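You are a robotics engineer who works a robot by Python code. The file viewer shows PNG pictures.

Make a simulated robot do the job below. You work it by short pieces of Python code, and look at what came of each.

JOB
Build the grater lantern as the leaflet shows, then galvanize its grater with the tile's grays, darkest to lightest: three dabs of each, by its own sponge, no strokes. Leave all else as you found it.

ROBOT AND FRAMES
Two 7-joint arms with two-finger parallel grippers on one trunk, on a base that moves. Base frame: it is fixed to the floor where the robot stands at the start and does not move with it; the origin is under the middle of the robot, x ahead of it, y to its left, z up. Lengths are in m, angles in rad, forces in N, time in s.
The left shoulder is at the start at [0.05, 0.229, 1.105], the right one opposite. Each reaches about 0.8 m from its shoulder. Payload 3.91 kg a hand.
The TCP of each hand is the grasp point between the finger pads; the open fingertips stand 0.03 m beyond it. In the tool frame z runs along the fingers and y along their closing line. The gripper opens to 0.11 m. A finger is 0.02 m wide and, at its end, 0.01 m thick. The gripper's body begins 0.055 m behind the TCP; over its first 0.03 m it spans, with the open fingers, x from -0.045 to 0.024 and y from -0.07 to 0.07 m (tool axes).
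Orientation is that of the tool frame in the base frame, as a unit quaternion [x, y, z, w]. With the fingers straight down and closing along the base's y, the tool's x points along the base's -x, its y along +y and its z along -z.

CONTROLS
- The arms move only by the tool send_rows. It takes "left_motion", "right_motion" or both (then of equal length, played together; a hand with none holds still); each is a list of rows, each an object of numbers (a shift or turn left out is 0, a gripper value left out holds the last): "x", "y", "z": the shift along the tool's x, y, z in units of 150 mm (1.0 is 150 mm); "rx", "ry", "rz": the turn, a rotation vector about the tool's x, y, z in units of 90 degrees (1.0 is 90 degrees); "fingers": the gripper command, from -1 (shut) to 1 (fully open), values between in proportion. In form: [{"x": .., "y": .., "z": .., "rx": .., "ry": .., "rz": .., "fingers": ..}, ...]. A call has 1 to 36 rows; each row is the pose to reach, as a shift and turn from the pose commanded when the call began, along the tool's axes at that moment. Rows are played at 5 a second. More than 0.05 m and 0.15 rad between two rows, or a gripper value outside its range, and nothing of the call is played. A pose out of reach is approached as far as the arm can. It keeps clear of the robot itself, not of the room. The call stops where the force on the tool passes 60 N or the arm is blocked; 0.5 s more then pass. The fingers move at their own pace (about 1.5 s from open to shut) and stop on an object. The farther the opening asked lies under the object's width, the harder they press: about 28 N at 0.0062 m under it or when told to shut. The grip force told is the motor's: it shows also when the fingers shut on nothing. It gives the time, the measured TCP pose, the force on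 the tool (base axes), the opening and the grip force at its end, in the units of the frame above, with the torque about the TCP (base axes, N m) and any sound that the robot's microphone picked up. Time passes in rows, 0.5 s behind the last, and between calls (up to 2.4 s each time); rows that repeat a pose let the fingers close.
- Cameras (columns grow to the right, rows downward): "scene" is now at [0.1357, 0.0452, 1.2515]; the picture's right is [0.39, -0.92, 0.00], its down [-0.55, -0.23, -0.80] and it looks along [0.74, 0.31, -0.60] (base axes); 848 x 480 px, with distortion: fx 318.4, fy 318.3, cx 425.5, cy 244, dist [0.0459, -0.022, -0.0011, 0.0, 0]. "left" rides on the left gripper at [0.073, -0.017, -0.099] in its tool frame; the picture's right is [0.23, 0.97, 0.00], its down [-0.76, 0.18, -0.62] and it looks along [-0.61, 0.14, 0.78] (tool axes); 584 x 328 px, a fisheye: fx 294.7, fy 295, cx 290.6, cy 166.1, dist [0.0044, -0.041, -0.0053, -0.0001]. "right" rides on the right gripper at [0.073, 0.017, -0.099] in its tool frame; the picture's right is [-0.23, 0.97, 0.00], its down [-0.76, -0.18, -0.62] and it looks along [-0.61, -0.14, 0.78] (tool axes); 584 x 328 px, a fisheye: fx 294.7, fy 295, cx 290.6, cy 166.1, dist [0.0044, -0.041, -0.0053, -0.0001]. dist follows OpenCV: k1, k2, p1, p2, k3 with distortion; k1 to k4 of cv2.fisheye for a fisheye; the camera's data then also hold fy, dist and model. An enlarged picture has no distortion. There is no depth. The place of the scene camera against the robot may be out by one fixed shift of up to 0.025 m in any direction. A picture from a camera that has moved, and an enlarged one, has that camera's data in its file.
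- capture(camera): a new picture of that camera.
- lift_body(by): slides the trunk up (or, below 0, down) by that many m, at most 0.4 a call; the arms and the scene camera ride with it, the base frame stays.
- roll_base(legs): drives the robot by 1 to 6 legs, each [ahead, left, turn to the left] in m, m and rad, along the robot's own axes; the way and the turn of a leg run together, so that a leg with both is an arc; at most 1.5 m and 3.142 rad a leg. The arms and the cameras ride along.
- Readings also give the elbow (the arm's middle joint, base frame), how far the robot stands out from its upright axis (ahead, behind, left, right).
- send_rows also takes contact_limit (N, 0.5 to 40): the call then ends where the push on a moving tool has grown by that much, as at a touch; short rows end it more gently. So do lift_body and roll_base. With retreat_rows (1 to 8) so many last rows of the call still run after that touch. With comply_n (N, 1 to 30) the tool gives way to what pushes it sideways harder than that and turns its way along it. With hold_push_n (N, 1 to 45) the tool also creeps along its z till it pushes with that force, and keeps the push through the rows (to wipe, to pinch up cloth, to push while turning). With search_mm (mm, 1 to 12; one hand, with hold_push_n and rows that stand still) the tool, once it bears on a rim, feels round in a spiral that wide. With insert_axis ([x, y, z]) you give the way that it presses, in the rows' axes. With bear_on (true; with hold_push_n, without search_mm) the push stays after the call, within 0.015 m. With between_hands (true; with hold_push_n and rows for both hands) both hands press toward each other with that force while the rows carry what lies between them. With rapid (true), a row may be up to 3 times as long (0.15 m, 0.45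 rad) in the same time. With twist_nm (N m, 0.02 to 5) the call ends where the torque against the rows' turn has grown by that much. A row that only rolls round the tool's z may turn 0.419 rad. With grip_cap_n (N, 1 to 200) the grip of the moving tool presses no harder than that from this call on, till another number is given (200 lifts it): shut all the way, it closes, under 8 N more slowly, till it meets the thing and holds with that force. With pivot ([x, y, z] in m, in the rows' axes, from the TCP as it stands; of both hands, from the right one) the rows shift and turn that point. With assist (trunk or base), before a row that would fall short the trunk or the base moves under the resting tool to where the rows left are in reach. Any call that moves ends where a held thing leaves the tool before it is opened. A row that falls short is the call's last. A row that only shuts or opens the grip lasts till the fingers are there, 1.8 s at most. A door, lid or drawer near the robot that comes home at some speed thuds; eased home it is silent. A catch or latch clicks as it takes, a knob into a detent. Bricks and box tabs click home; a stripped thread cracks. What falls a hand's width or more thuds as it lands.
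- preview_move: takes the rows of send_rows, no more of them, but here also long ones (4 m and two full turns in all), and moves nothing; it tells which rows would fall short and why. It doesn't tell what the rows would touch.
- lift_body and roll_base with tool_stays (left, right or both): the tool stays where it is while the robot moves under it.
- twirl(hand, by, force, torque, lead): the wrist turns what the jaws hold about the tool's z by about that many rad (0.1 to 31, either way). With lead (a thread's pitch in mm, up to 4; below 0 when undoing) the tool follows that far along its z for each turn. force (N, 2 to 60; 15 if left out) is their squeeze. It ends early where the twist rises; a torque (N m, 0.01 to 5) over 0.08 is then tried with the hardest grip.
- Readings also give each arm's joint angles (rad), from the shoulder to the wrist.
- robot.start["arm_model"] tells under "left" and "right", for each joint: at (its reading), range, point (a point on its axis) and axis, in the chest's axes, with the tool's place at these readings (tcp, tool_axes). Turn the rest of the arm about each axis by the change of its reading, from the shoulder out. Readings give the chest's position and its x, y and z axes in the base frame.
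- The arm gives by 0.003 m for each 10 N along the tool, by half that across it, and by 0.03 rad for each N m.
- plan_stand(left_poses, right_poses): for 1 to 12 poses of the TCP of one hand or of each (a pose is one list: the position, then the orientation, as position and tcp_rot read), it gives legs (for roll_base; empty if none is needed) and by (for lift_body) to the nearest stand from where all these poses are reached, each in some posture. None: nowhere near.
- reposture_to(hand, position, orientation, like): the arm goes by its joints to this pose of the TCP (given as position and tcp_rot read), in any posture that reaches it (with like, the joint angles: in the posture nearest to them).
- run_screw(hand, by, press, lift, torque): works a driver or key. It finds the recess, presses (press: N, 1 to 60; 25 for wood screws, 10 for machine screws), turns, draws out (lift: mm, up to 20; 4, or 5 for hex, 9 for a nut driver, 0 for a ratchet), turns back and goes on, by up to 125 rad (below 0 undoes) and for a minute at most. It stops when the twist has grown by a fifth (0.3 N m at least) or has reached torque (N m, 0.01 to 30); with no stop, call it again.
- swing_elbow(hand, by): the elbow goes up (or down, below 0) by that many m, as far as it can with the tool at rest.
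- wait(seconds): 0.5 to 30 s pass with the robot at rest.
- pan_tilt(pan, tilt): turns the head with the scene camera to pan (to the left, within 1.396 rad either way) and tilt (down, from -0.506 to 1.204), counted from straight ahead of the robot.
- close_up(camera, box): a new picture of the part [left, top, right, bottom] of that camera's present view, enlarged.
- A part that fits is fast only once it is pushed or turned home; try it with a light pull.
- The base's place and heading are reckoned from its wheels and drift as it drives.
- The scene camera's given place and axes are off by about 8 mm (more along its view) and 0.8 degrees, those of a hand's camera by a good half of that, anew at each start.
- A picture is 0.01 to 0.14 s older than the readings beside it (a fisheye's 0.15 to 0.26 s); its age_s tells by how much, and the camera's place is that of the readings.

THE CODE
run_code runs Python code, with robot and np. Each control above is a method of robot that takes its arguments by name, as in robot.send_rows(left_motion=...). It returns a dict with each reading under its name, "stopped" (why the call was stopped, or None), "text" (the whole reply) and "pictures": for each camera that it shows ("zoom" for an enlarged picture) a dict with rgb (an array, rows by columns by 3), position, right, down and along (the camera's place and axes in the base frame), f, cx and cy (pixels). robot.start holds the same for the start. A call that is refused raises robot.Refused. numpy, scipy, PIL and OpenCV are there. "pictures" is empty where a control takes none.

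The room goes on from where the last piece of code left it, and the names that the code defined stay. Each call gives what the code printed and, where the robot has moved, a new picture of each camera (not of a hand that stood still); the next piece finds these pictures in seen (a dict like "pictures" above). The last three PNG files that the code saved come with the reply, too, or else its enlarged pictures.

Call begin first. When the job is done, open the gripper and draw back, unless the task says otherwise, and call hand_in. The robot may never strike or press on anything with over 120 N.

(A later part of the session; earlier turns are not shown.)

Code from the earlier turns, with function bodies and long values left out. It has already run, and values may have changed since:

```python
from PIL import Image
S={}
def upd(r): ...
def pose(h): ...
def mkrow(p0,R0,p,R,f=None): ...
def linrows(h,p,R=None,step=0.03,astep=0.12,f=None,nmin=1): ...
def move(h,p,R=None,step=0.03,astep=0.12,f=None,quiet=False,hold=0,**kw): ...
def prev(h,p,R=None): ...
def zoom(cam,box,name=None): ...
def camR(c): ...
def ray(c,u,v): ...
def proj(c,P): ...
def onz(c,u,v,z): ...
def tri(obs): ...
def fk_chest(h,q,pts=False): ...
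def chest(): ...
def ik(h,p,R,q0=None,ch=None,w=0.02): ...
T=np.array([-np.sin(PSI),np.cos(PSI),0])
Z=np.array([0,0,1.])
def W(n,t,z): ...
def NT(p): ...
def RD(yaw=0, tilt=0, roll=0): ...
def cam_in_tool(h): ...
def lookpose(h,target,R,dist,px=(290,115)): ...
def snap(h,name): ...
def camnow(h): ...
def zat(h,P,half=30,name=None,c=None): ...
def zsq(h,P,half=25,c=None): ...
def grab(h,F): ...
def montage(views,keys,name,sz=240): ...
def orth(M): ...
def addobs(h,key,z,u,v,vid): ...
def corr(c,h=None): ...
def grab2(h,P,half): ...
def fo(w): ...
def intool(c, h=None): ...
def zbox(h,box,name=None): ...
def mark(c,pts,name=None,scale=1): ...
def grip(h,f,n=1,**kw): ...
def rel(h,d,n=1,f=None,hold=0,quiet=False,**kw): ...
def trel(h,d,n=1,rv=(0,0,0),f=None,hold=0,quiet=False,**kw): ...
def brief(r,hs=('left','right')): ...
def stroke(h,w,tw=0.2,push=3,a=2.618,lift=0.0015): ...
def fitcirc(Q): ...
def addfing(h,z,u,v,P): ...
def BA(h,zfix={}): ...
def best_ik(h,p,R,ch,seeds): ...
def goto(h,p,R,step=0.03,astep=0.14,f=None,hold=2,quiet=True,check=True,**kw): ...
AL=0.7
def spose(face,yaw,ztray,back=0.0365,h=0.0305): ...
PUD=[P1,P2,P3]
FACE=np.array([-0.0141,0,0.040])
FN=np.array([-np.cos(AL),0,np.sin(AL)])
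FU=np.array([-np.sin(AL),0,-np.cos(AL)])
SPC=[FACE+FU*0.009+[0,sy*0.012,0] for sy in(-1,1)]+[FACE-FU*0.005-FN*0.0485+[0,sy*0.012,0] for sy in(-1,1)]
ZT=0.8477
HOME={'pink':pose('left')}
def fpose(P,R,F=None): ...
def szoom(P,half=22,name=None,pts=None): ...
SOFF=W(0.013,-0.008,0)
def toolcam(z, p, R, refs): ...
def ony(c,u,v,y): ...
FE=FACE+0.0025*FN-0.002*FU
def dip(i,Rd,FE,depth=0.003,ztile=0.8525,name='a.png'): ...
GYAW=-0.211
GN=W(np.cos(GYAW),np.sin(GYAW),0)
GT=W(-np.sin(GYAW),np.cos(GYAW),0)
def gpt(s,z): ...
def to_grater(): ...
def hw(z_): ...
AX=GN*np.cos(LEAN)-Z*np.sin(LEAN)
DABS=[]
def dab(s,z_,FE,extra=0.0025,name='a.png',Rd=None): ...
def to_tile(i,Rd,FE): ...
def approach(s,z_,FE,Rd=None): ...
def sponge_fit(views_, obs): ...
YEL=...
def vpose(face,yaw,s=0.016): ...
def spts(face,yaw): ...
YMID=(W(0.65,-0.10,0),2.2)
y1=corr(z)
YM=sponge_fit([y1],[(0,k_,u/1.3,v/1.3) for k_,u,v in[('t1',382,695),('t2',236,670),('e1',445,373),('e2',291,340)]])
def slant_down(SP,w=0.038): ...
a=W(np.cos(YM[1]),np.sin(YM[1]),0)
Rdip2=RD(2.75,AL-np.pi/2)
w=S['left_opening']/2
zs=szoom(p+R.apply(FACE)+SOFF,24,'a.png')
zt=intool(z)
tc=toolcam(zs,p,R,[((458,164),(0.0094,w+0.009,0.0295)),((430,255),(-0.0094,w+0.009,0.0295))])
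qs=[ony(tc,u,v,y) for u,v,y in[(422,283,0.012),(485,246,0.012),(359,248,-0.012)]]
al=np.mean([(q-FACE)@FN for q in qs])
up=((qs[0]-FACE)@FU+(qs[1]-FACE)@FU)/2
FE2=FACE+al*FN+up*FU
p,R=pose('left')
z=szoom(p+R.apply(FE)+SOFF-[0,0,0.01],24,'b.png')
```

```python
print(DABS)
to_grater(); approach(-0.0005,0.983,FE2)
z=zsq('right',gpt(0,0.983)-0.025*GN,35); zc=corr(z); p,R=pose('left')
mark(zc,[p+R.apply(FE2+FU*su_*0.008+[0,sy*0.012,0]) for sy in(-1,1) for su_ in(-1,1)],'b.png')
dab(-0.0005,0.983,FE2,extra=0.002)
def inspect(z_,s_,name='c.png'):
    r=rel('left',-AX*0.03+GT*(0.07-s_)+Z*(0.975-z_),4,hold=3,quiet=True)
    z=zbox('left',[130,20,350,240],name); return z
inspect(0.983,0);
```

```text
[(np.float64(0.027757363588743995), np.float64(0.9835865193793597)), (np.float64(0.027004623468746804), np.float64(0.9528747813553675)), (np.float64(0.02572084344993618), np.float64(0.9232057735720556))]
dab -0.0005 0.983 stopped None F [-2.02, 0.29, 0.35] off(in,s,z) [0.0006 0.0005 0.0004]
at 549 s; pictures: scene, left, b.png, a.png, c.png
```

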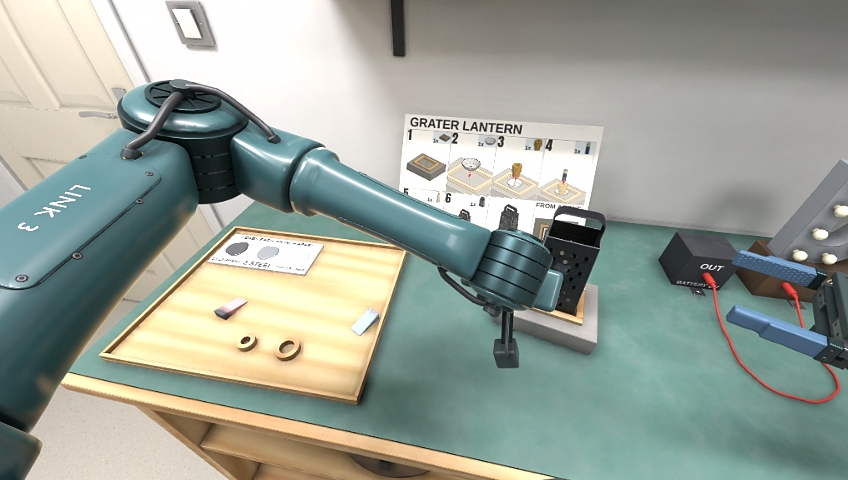

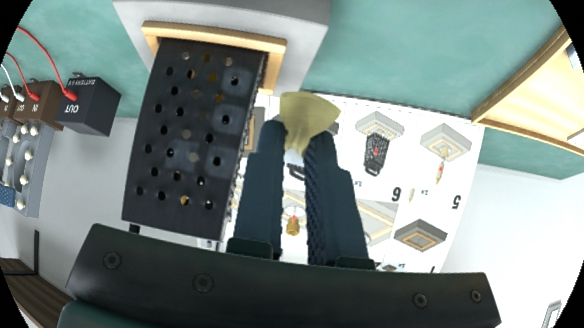

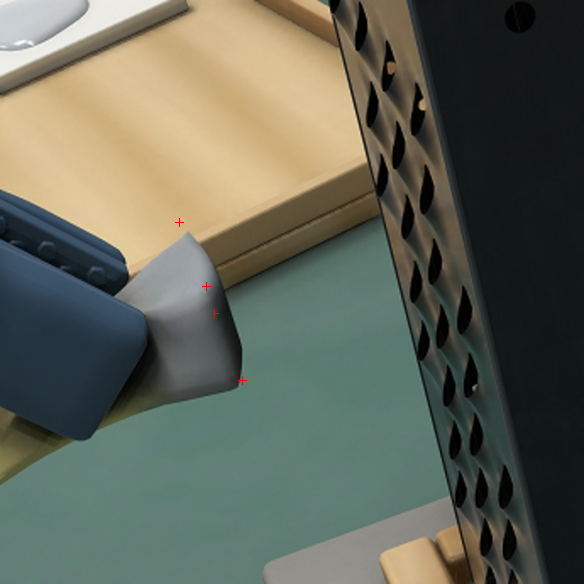

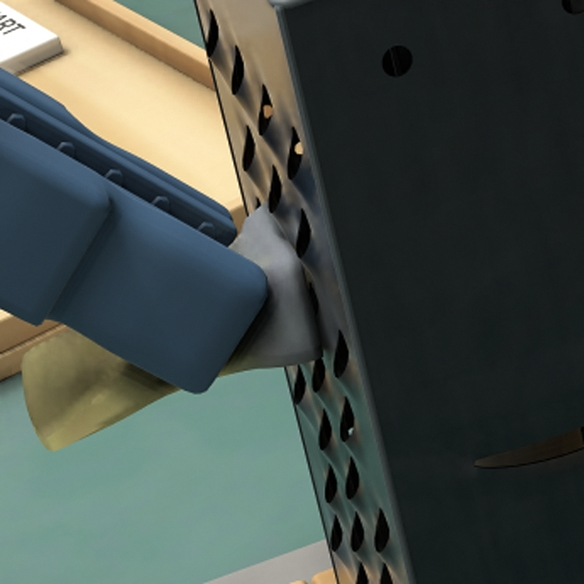

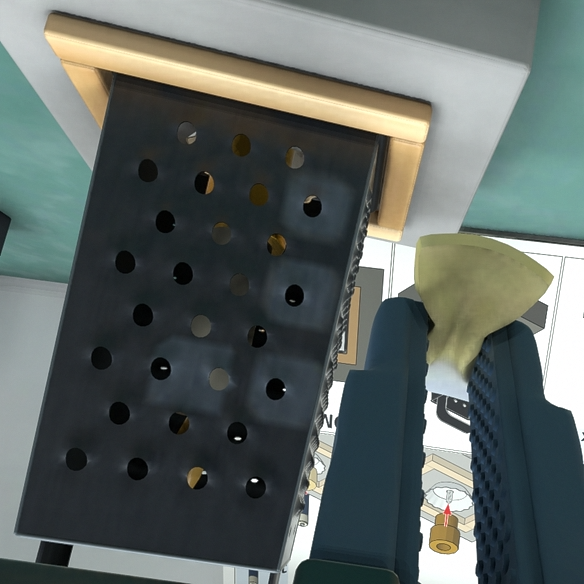

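```python
z=zbox('left',[160,115,250,200],'a.png')
def to_tile(i,Rd,FE,look=None):
    goto('left',W(0.62,-0.42,1.02),RD(GYAW,0.4),hold=0)
    goto('left',W(0.65,-0.2,1.02),RD(1.2,0),hold=0)
    goto('left',W(0.68,-0.03,1.0),RD(2.6,0),hold=0)
    goto('left',fpose([PUD[i][0],PUD[i][1],0.853+0.055],Rd,FE),Rd,hold=0)
    goto('left',fpose([PUD[i][0],PUD[i][1],0.853+0.025],Rd,FE),Rd,hold=2)
to_tile(1,Rdip2,FE2)
z=szoom(gpt(0,0.965)+SOFF,32,'b.png')
```

```text
at 558 s; pictures: scene, left, a.png, b.png
```

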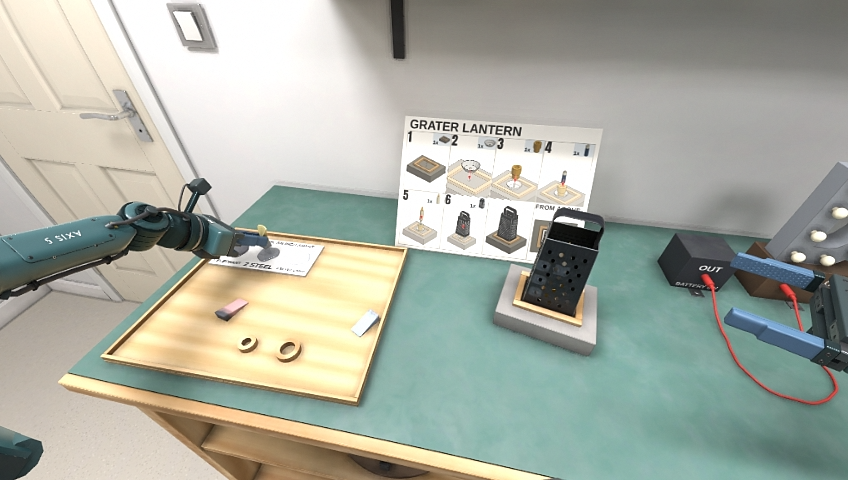

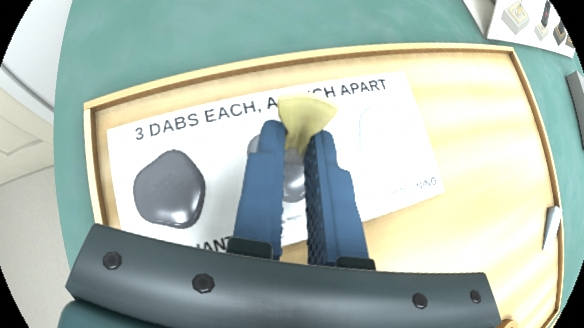

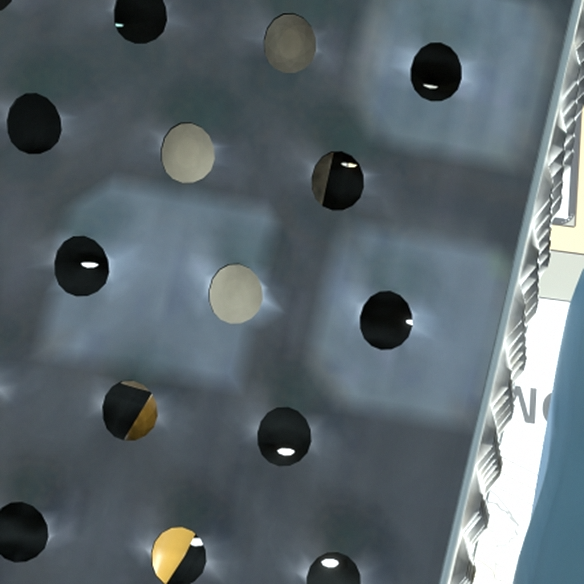

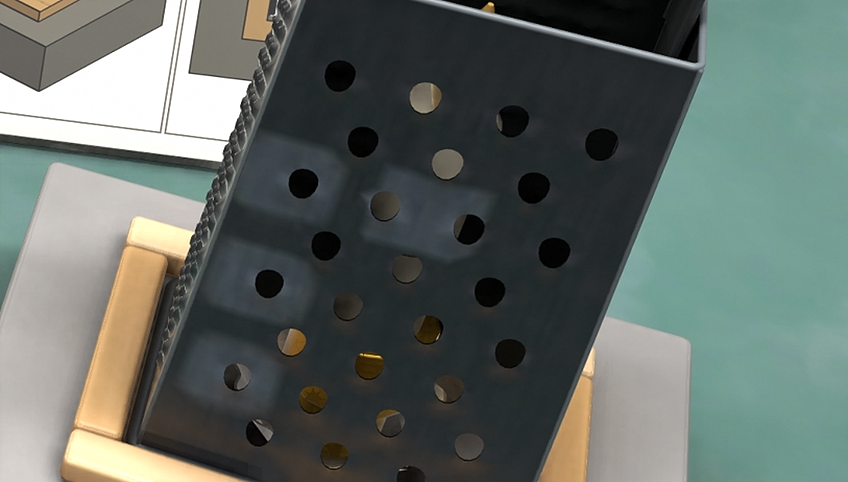

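```python
dip(1,Rdip2,FE2,depth=0.0035,ztile=0.856,name='b.png')
to_grater(); approach(-0.0005,0.953,FE2)
dab(-0.0005,0.953,FE2,extra=0.0012)
z=inspect(0.953,0)
```

```text
t 560.6 stopped: None
  left NT [0.7611 0.0581 0.8887] [0.899, -0.121, 0.416, 0.058] F [0.6, 0.0, 1.8] T [-0.01, -0.06, 0.0] open 0.0126 grip 1.5
mean [-0.05, -0.26, 1.87]
face z 0.8527890209044969
dab -0.0005 0.953 stopped None F [-1.52, -0.15, -0.22] off(in,s,z) [ 0.0009 -0.0012 -0.0006]
at 578 s; pictures: scene, left, b.png, a.png, c.png
```

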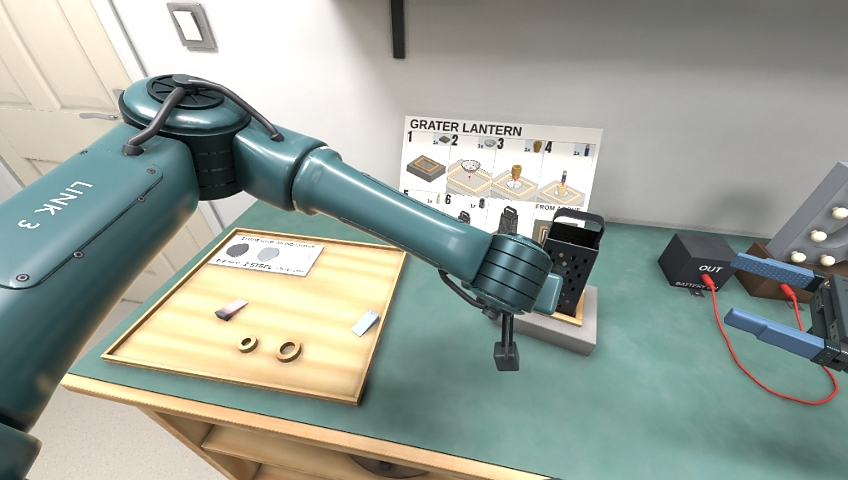

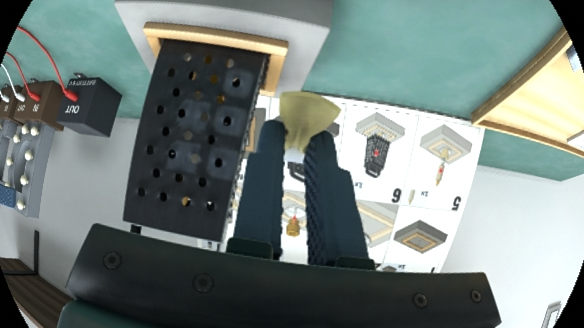

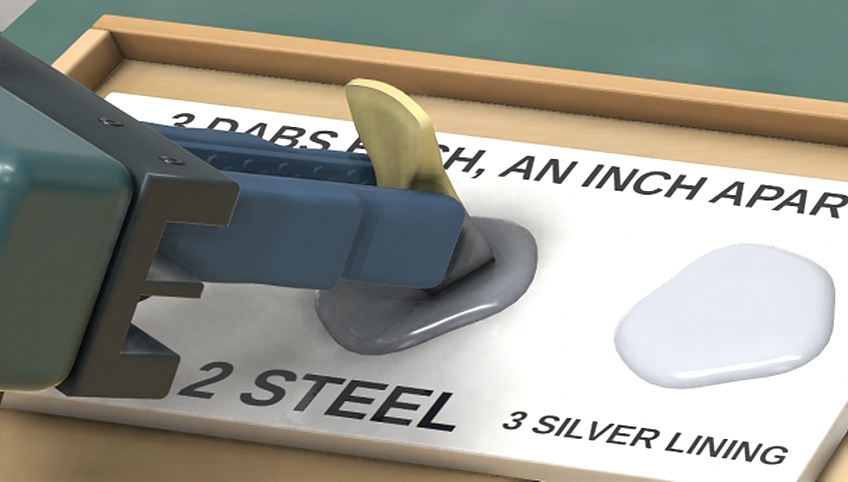

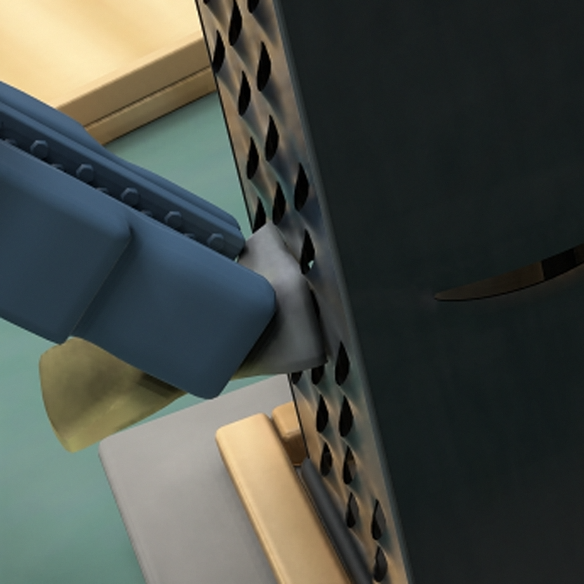

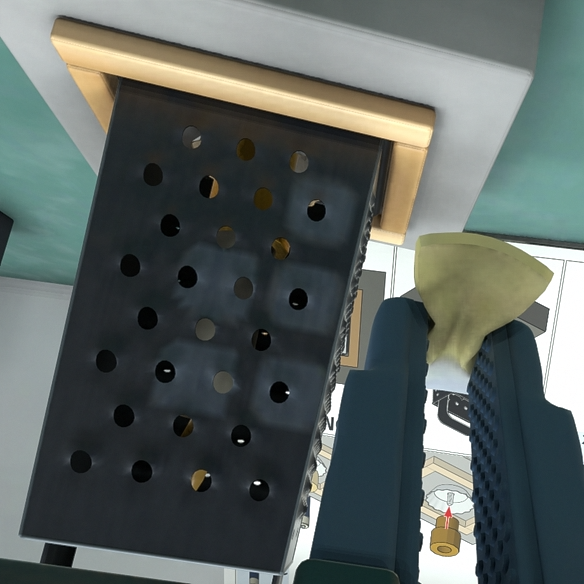

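```python
to_tile(1,Rdip2,FE2)
dip(1,Rdip2,FE2,depth=0.0035,ztile=0.856,name=None)
to_grater(); approach(-0.0005,0.923,FE2)
dab(-0.0005,0.923,FE2,extra=0.0016)
z=inspect(0.923,0)
z=zbox('left',[150,55,260,190],'b.png')
```

```text
t 589.1 stopped: None
  left NT [0.7607 0.0569 0.8885] [0.899, -0.114, 0.419, 0.052] F [-0.6, 0.1, 1.8] T [0.01, -0.03, -0.03] open 0.0125 grip 2.2
mean [0.07, -0.19, 2.07]
face z 0.85269003276763
dab -0.0005 0.923 stopped None F [-1.1, -0.03, -0.01] off(in,s,z) [ 0.0005 -0.001   0.0001]
at 606 s; pictures: scene, a.png, c.png, b.png
```

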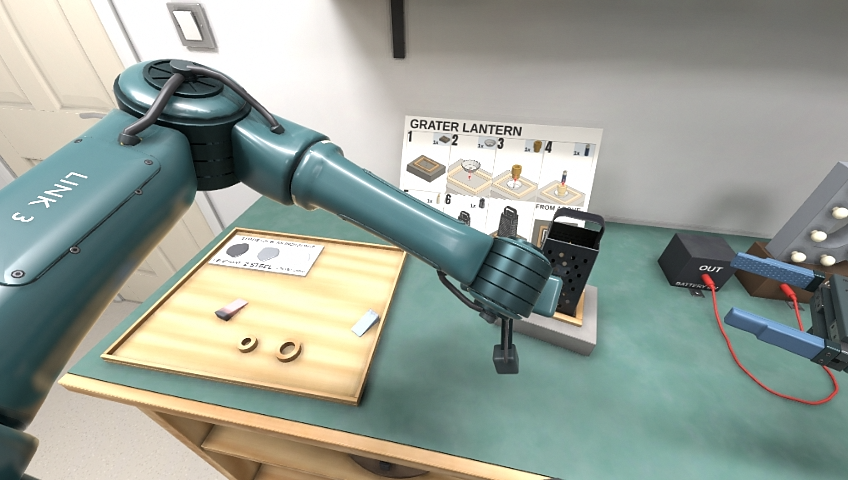

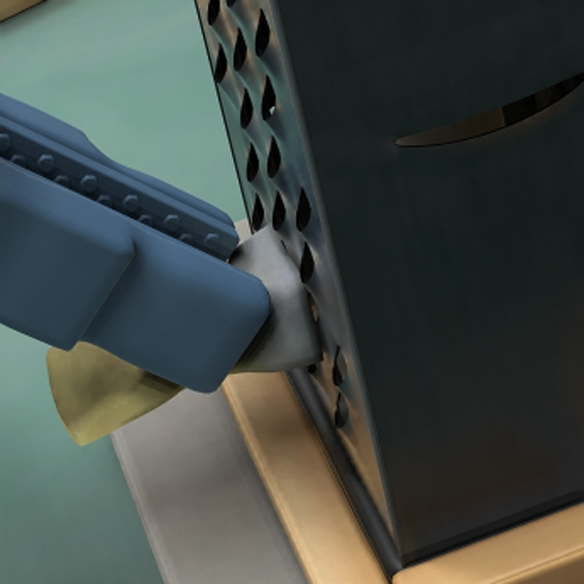

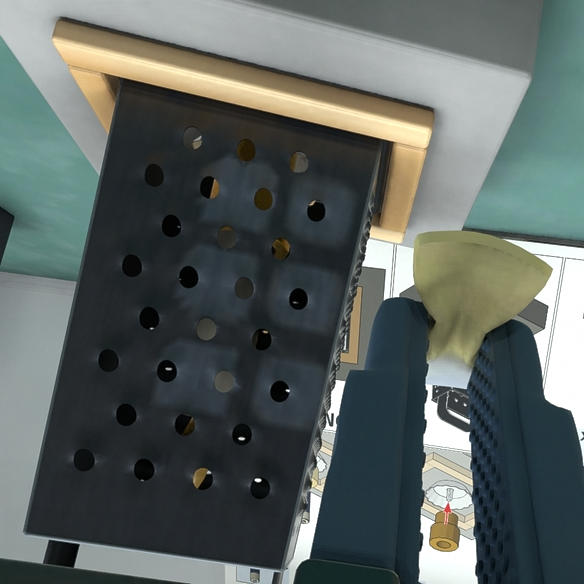

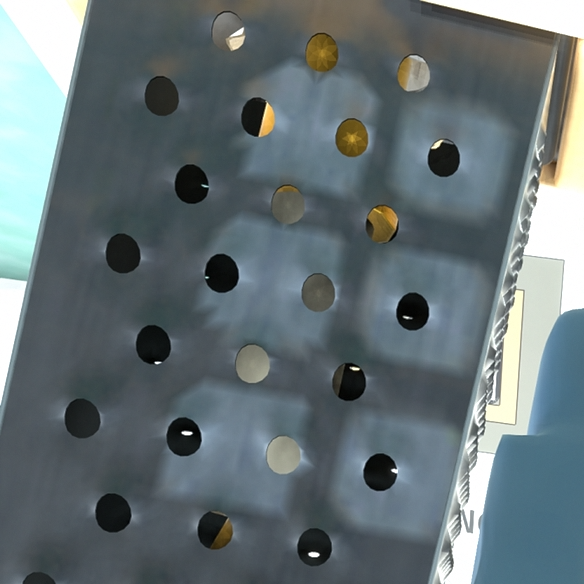

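```python
goto('left',W(0.62,-0.42,1.02),RD(GYAW,0.4),hold=0)
goto('left',W(0.65,-0.2,1.02),RD(1.2,0),hold=0)
p,R=HOME['ymid']
goto('left',p+[0,0,0.05],R,hold=1)
r=move('left',p+[0,0,0.003],R,step=0.008,hold=2,contact_limit=3)
r=trel('left',[0,0,0],5,f=fo(0.04),hold=2)
r=rel('left',[0,0,0.05],4,hold=0,quiet=True)
p2,R2=vpose(*YM)
goto('left',p2+[0,0,0.05],R2,hold=3)
z=zbox('left',[220,10,380,170]); y1=corr(z); mark(y1,spts(*YM),'b.png',1.3);
```

```text
t 614.6 stopped: None
  left NT [ 0.6735 -0.1268  0.8814] [0.865, -0.363, -0.318, -0.134] F [-0.3, -0.7, 0.6] T [0.03, 0.0, 0.02] open 0.0125 grip 1.5
t 616.6 stopped: None
  left NT [ 0.6735 -0.1268  0.8814] [0.865, -0.363, -0.318, -0.134] F [-0.3, 0.9, 0.6] T [0.0, -0.01, 0.01] open 0.04 grip 0.1
at 620 s; pictures: scene, left, b.png
```

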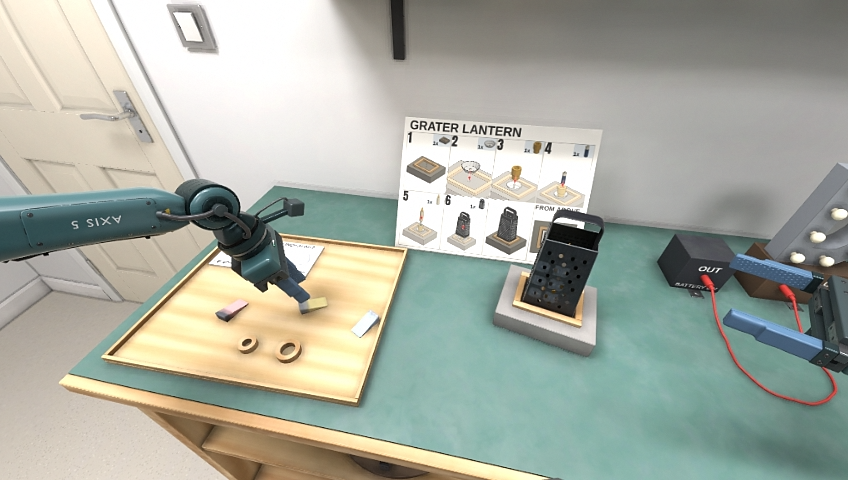

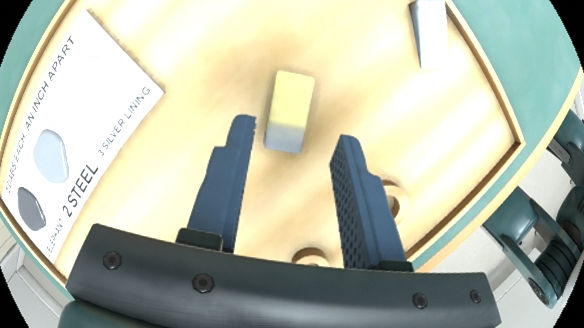

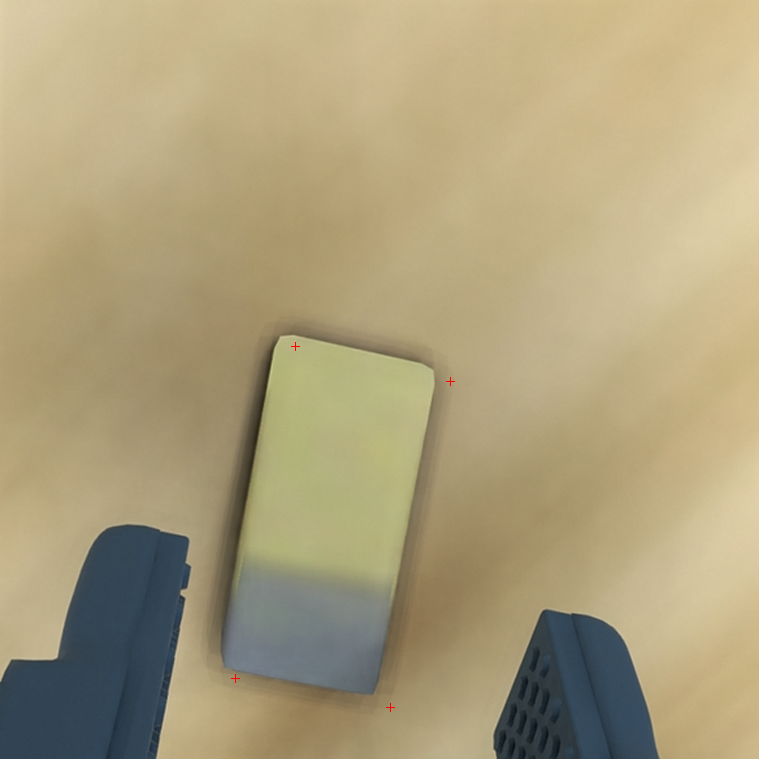

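```python
YM2=sponge_fit([y1],[(0,k_,u/1.3,v/1.3) for k_,u,v in[('t1',375,694),('t2',224,667),('e1',436,368),('e2',278,333)]])
p,R=vpose(*YM2,s=0.024)
goto('left',p+[0,0,0.02],R,hold=1,f=fo(0.036))
r=move('left',p,R,step=0.004,hold=2,contact_limit=2.5)
r=trel('left',[0,0,0],4,f=fo(0.015),hold=2)
r=rel('left',[0,0,0.045],4,hold=1,quiet=True)
z=zbox('left',[220,40,380,200],'a.png')
p,R=vpose(*YEL); p=p+T*0.002
goto('left',p+[0,0,0.045],R,hold=1)
r=move('left',p+[0,0,0.003],R,step=0.007,hold=2,contact_limit=3)
r=trel('left',[0,0,0],5,f=fo(0.034),hold=2)
r=rel('left',[0,0,0.05],5,hold=3)
z=zbox('left',[220,10,380,170]); y1=corr(z); mark(y1,spts(*YEL),'b.png',1.0);
```

```text
fit [ 0.652  -0.0977  2.2119  0.8475] rms 0.0002840932296729726
t 622.5 stopped: None
  left NT [ 0.6579 -0.1082  0.8822] [0.908, -0.381, 0.162, 0.064] F [0.4, -0.3, -0.6] T [-0.01, -0.03, 0.01] open 0.0362 grip 0.1
t 624.3 stopped: None
  left NT [ 0.6583 -0.1087  0.882 ] [0.908, -0.38, 0.164, 0.065] F [-0.1, 0.3, 0.8] T [0.03, -0.01, 0.02] open 0.0139 grip 1.3
t 630.7 stopped: None
  left NT [ 0.8004 -0.2122  0.8842] [0.955, -0.241, 0.167, 0.042] F [1.2, 0.0, 0.3] T [-0.01, -0.03, 0.02] open 0.0141 grip 1.5
t 632.5 stopped: None
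  left NT [ 0.8004 -0.2122  0.8842] [0.955, -0.241, 0.167, 0.042] F [0.3, -0.1, 0.1] T [0.0, -0.03, -0.02] open 0.0338 grip 0.0
t 634.2 stopped: None
  left NT [ 0.8014 -0.2106  0.9338] [0.955, -0.241, 0.167, 0.042] F [1.0, 0.9, 0.0] T [-0.01, 0.0, 0.01] open 0.0338 grip 0.0
at 634 s; pictures: scene, left, a.png, b.png
```

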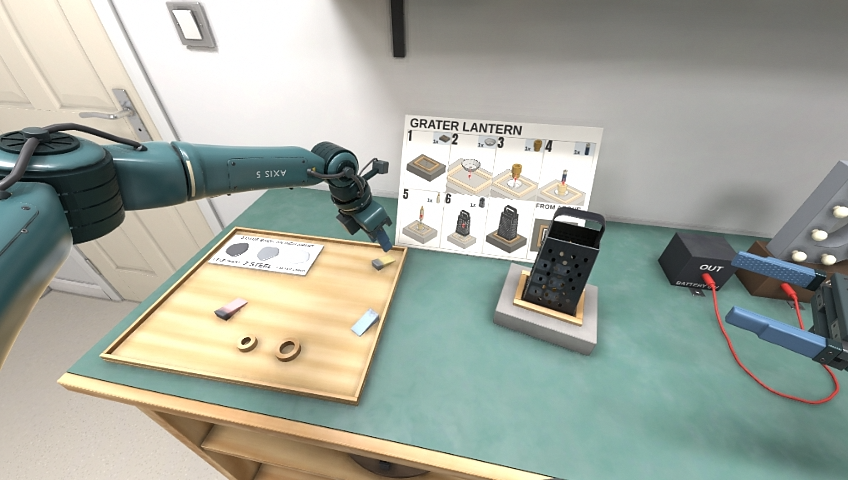

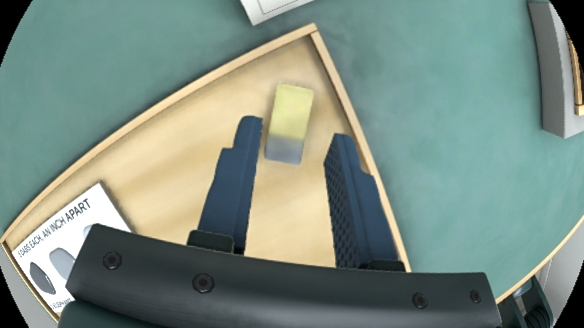

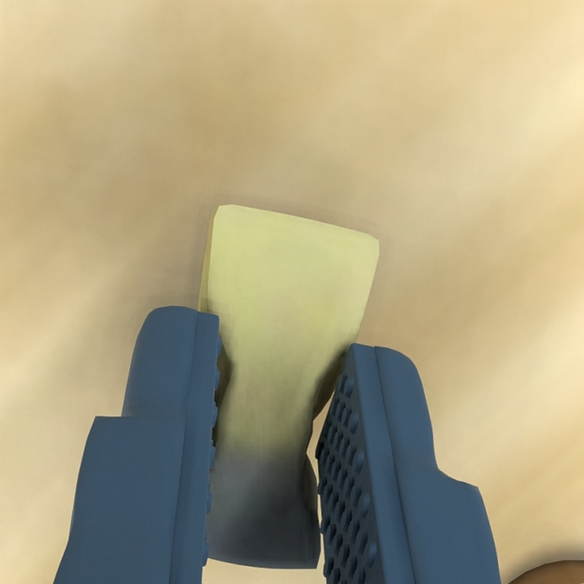

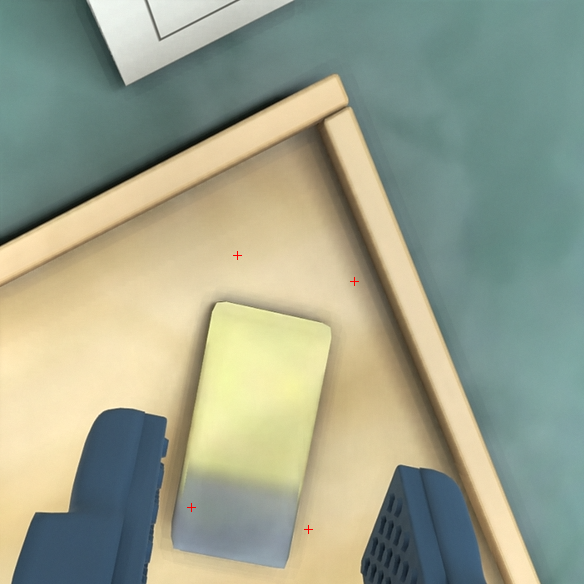

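```python
B0=W(0.65,-0.225,0.857)
goto('left',W(0.74,-0.19,0.98),RD(2.2,-0.1),hold=0,f=fo(0.06))
bv=[]
for yaw,tilt in((1.3,0.0),(-0.2,0.0)):
    R=RD(yaw,tilt); p=lookpose('left',B0,R,0.22,(290,120))
    r=goto('left',p,R,hold=3); print(NT(p),S['left_joint angles'])
    bv.append(zsq('left',B0,62))
Image.fromarray(np.hstack([z['rgb'] for z in bv])).save('a.png')
```

```text
[ 0.6484 -0.2586  0.9493] [1.665, 0.709, -1.922, 1.754, -1.548, 1.274, -0.817]
[ 0.6164 -0.2258  0.9493] [1.688, 0.86, -1.944, 1.908, -1.592, 1.271, -2.304]
at 640 s; pictures: scene, left, a.png
```

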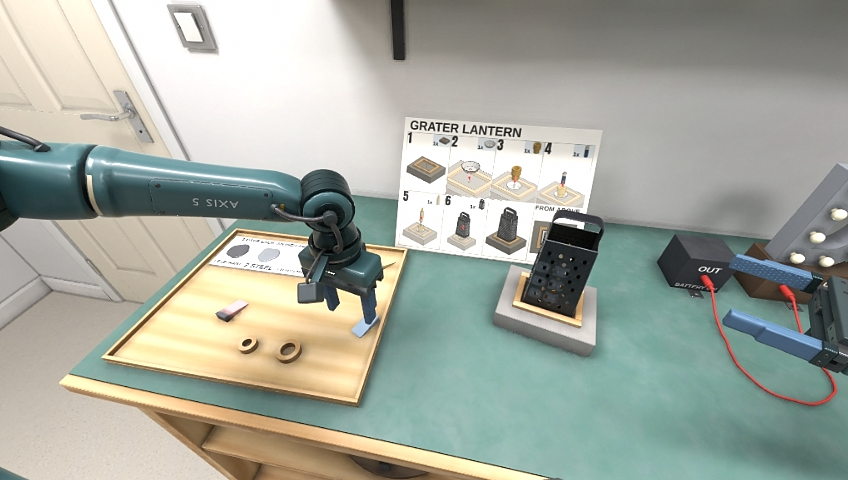

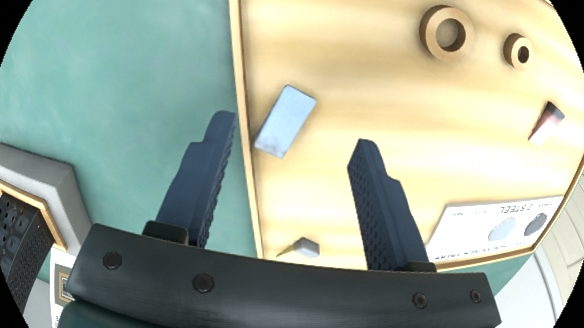

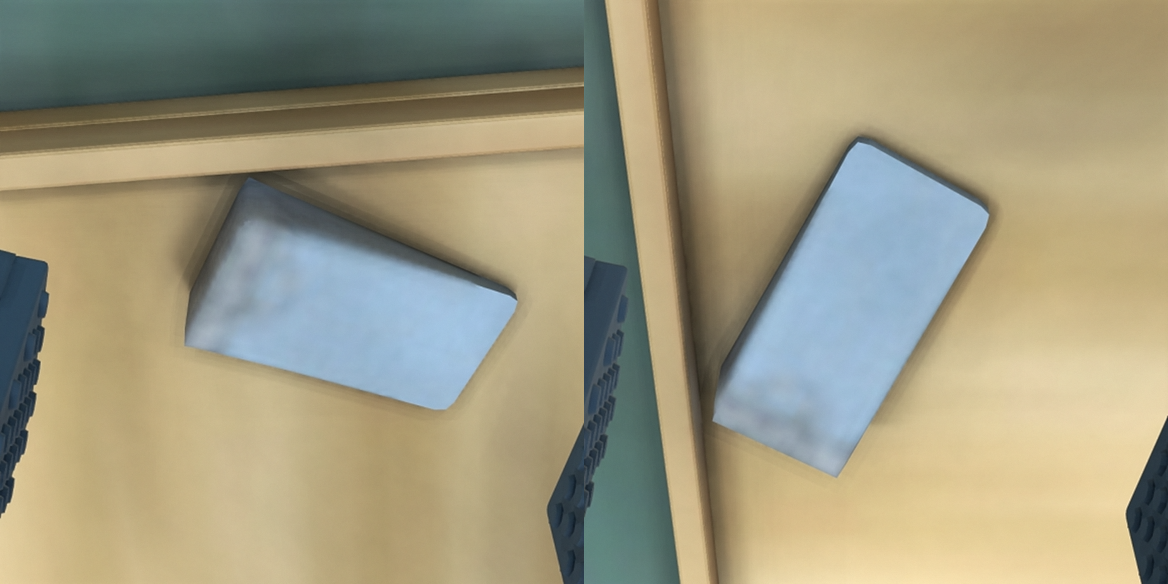

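```python
k=[corr(z) for z in bv]
BLU=sponge_fit(k,[(0,'b2',249,177),(0,'t1',185,346),(0,'e2',520,298),(0,'e1',449,413),(1,'t2',128,421),(1,'t1',253,478),(1,'e1',408,211),(1,'e2',274,137)])
rim=[NT(onz(k[0],100,183,0.8575)),NT(onz(k[0],500,155,0.8575)),NT(onz(k[1],88,200,0.8575)),NT(onz(k[1],115,450,0.8575))]; print(np.array(rim))
for nm,(p,R) in dict(slant=spose(*BLU,ZT,back=0.037),steep=vpose(*BLU,s=0.028)).items():
    print(nm,ik('left',p,R)[:2])
    for x,zz in[(-0.0094,0.03),(-0.005,0.03),(0.0094,0.03),(-0.0094,0.02)]: print('  ',NT(p+R.apply([x,-(0.016+0.0105),zz])))
```

```text
fit [ 0.6636 -0.2438  5.7948  0.8458] rms 0.0008420448347188207
[[ 0.6801 -0.2587  0.8575]
 [ 0.6211 -0.2601  0.8575]
 [ 0.6216 -0.2593  0.8575]
 [ 0.6675 -0.2578  0.8575]]
slant (array([ 0.8491,  1.1345, -1.4011,  2.0785, -2.5662,  0.7225, -2.3674]), np.float64(9.0330829635481e-06))
   [ 0.6419 -0.2623  0.8613]
   [ 0.6389 -0.2607  0.8585]
   [ 0.6292 -0.2556  0.8492]
   [ 0.6362 -0.2593  0.869 ]
steep (array([ 1.43  ,  0.5509, -1.841 ,  1.3852, -1.5049,  1.5395, -2.7929]), np.float64(1.01149555461442e-05))
   [ 0.6342 -0.2582  0.8492]
   [ 0.6305 -0.2563  0.8507]
   [ 0.6186 -0.2499  0.8556]
   [ 0.6372 -0.2598  0.8586]
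at 640 s; pictures: none, as the robot has not moved
```

```python
BLU=(BLU[0],BLU[1]-2*np.pi)
def upose(face,yaw,s=0.033,side=0):
    a=W(np.cos(yaw),np.sin(yaw),0); l=np.cross(Z,a)
    return np.array([face[0],face[1],0])-a*s+l*side+[0,0,ZT+0.0313],RD(yaw,0)
p,R=upose(*BLU,side=0.0015)
goto('left',p+[0,0,0.05],R,hold=1,f=fo(0.033))
r=goto('left',p+[0,0,0.02],R,step=0.012,hold=3,quiet=False); print(S['left_joint angles'])
z=zbox('left',[220,40,380,200]); zt=intool(z)
mark(zt,[R.inv().apply(q-p-[0,0,0.02]) for q in spts(*BLU)]+[[x,-0.027,0.041] for x in(-0.0094,0.0094)],'a.png',1.3);
```

```text
t 642.8 stopped: None
  left NT [ 0.6357 -0.2257  0.8987] [0.176, 0.984, 0.001, -0.001] F [-0.3, -0.1, -0.6] T [0.0, -0.02, 0.01] open 0.033 grip 0.1
[1.585, 0.789, -1.967, 1.775, -1.642, 1.194, -2.634]
at 643 s; pictures: scene, left, a.png
```

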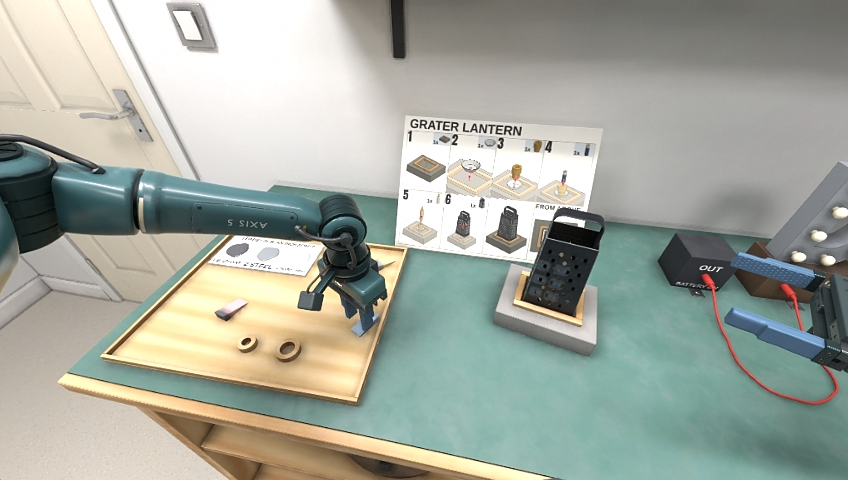

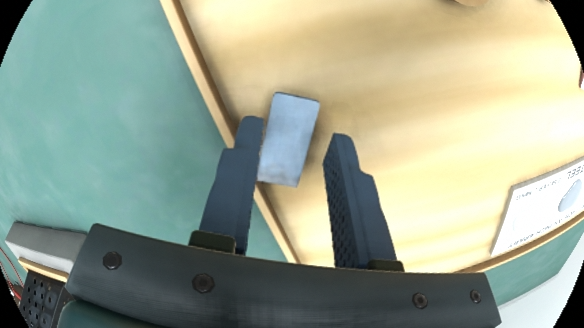

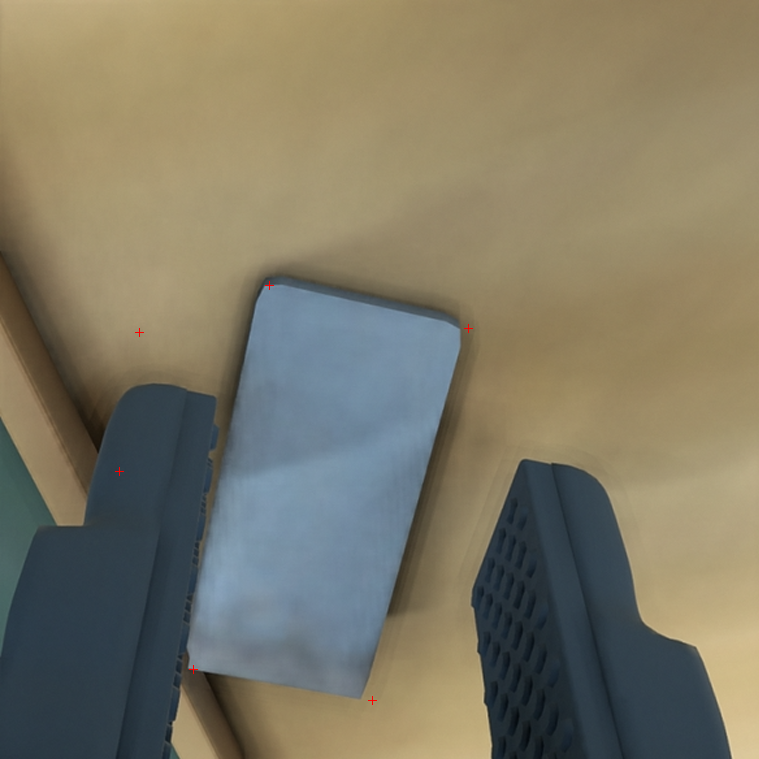

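```python
p=p+R.apply([0,-0.0007,0])
r=move('left',p,R,step=0.003,hold=2,contact_limit=2.5)
r=trel('left',[0,0,0],4,f=fo(0.015),hold=2)
HOME['blue']=pose('left')
r=rel('left',[0,0,0.045],5,hold=1,quiet=True)
z=zbox('left',[220,40,380,200],'a.png')
p2,R2=upose(*YMID)
goto('left',(p+p2)/2+[0,0,0.05],RD(0.85,0),hold=0)
goto('left',p2+[0,0,0.04],R2,hold=1)
r=move('left',p2+[0,0,0.003],R2,step=0.007,hold=2,contact_limit=3)
r=trel('left',[0,0,0],5,f=fo(0.042),hold=2)
r=rel('left',[0,0,0.05],4,hold=3)
z=zbox('left',[220,10,380,170]); y1=corr(z); mark(y1,spts(*YMID),'b.png',1.3);
```

```text
t 644.8 stopped: None
  left NT [ 0.6335 -0.2286  0.8774] [0.176, 0.984, 0.001, -0.001] F [-0.7, -0.5, 0.2] T [0.02, 0.01, -0.01] open 0.033 grip 0.1
t 646.6 stopped: None
  left NT [ 0.6335 -0.2287  0.8774] [0.176, 0.984, 0.001, -0.001] F [0.7, -0.4, 0.2] T [0.0, 0.01, -0.02] open 0.0154 grip 1.0
t 655.0 stopped: None
  left NT [ 0.6688 -0.126   0.8824] [0.919, -0.394, 0.001, 0.001] F [0.8, 0.5, -0.2] T [-0.02, 0.02, 0.02] open 0.0154 grip 1.2
t 657.0 stopped: None
  left NT [ 0.6688 -0.126   0.8824] [0.919, -0.394, 0.001, 0.001] F [-0.3, 0.2, 0.5] T [0.0, 0.03, 0.02] open 0.0422 grip 0.1
t 658.4 stopped: None
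  left NT [ 0.6704 -0.1267  0.9325] [0.919, -0.394, 0.001, 0.001] F [0.1, 0.2, -0.1] T [0.0, -0.02, 0.02] open 0.0422 grip 0.0
at 658 s; pictures: scene, left, a.png, b.png
```

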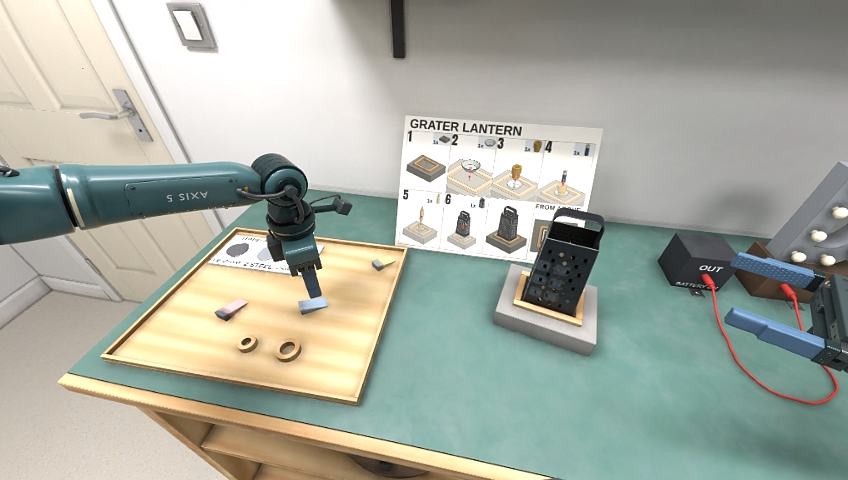

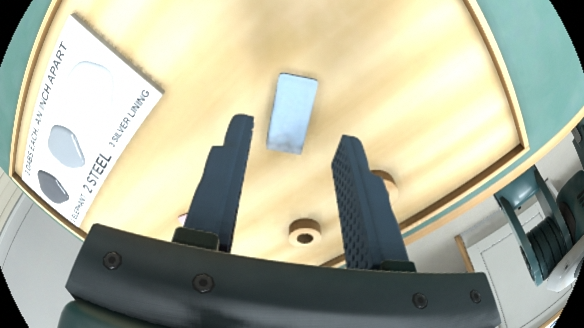

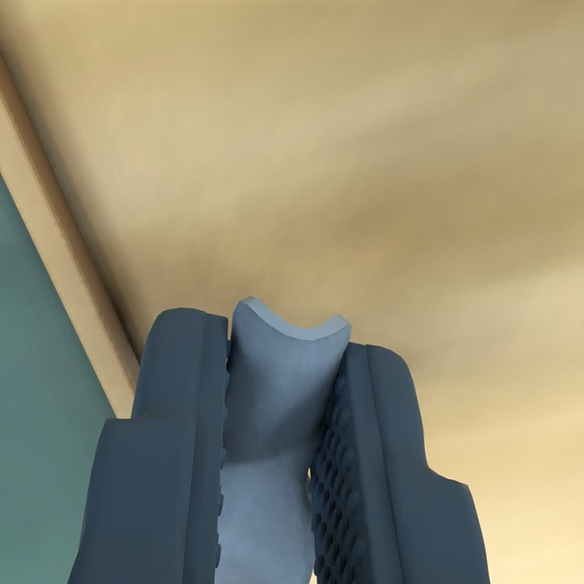

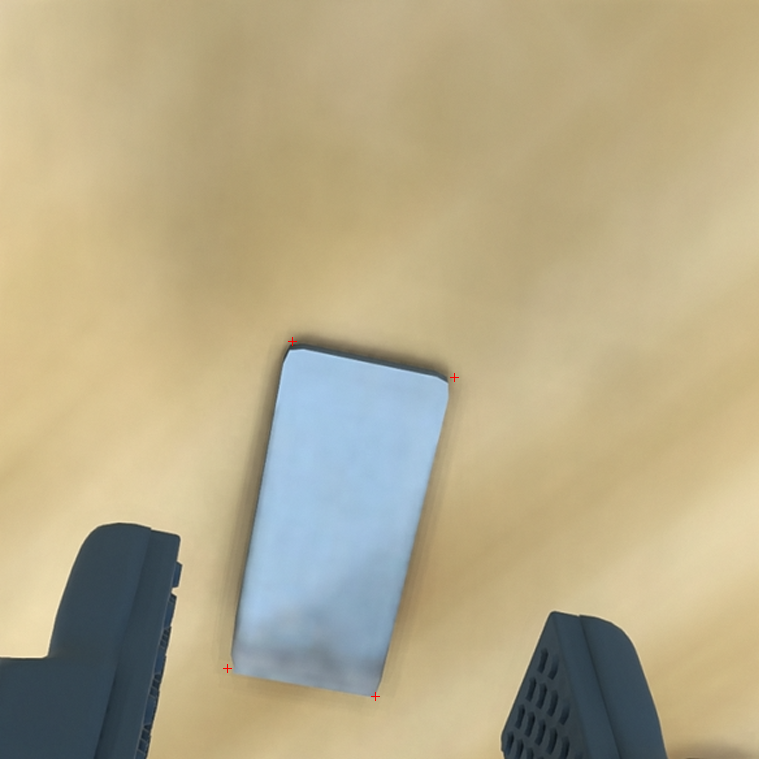

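```python
BM=sponge_fit([y1],[(0,k_,u/1.3,v/1.3) for k_,u,v in[('t1',378,696),('t2',234,673),('e1',450,380),('e2',287,346)]])
a=W(np.cos(BM[1]),np.sin(BM[1]),0)
slant_down((BM[0]-a*0.002,BM[1]))
r=rel('left',[0,0,-0.0004],hold=2)
r=trel('left',[0,0,0],4,f=fo(0.0118),hold=2)
HOME['bmid']=pose('left')
r=rel('left',[0,0,0.05],4,hold=1,quiet=True)
goto('left',W(0.68,-0.06,0.98),RD(2.5,0),hold=0)
Rdip3=RD(2.65,AL-np.pi/2)
goto('left',fpose([PUD[2][0],PUD[2][1],0.853+0.055],Rdip3,FE),Rdip3,hold=0)
goto('left',fpose([PUD[2][0],PUD[2][1],0.853+0.025],Rdip3,FE),Rdip3,hold=3,quiet=False)
p,R=pose('left'); w=S['left_opening']/2
zs=szoom(p+R.apply(FACE)+SOFF,24,'b.png')
z=zbox('left',[220,40,370,190]); zt=intool(z); mark(zt,SPC,'c.png',1.0);
```

```text
fit [ 0.6488 -0.0999  2.2257  0.8473] rms 0.0002914881447011343
t 663.4 stopped: stopped in row 8 (left hand): the force on the tool changed by as much as was asked; the commanded pose now lies on the row's line, as far along as the tool got
  left NT [ 0.6723 -0.1292  0.8767] [0.868, -0.36, -0.315, -0.132] F [-0.2, 0.4, 0.3] T [0.02, 0.03, 0.0] open 0.0383 grip 0.4
t 664.1 stopped: None
  left NT [ 0.6723 -0.1291  0.8768] [0.868, -0.36, -0.315, -0.132] F [-0.3, -0.1, 0.2] T [0.04, 0.01, 0.0] open 0.0383 grip 0.1
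t 664.8 stopped: None
  left NT [ 0.6723 -0.1291  0.8768] [0.868, -0.36, -0.315, -0.132] F [0.1, -0.6, 0.1] T [-0.06, -0.02, 0.02] open 0.0383 grip 0.2
t 666.6 stopped: None
  left NT [ 0.6724 -0.1293  0.8771] [0.868, -0.36, -0.315, -0.132] F [1.8, -0.2, 0.1] T [-0.01, 0.03, 0.0] open 0.0119 grip 2.0
t 672.5 stopped: None
  left NT [ 0.7622 -0.0166  0.9151] [0.893, -0.159, 0.415, 0.073] F [-0.6, -0.7, -0.8] T [0.0, -0.02, 0.0] open 0.012 grip 1.1
at 673 s; pictures: scene, left, a.png, b.png, c.png
```

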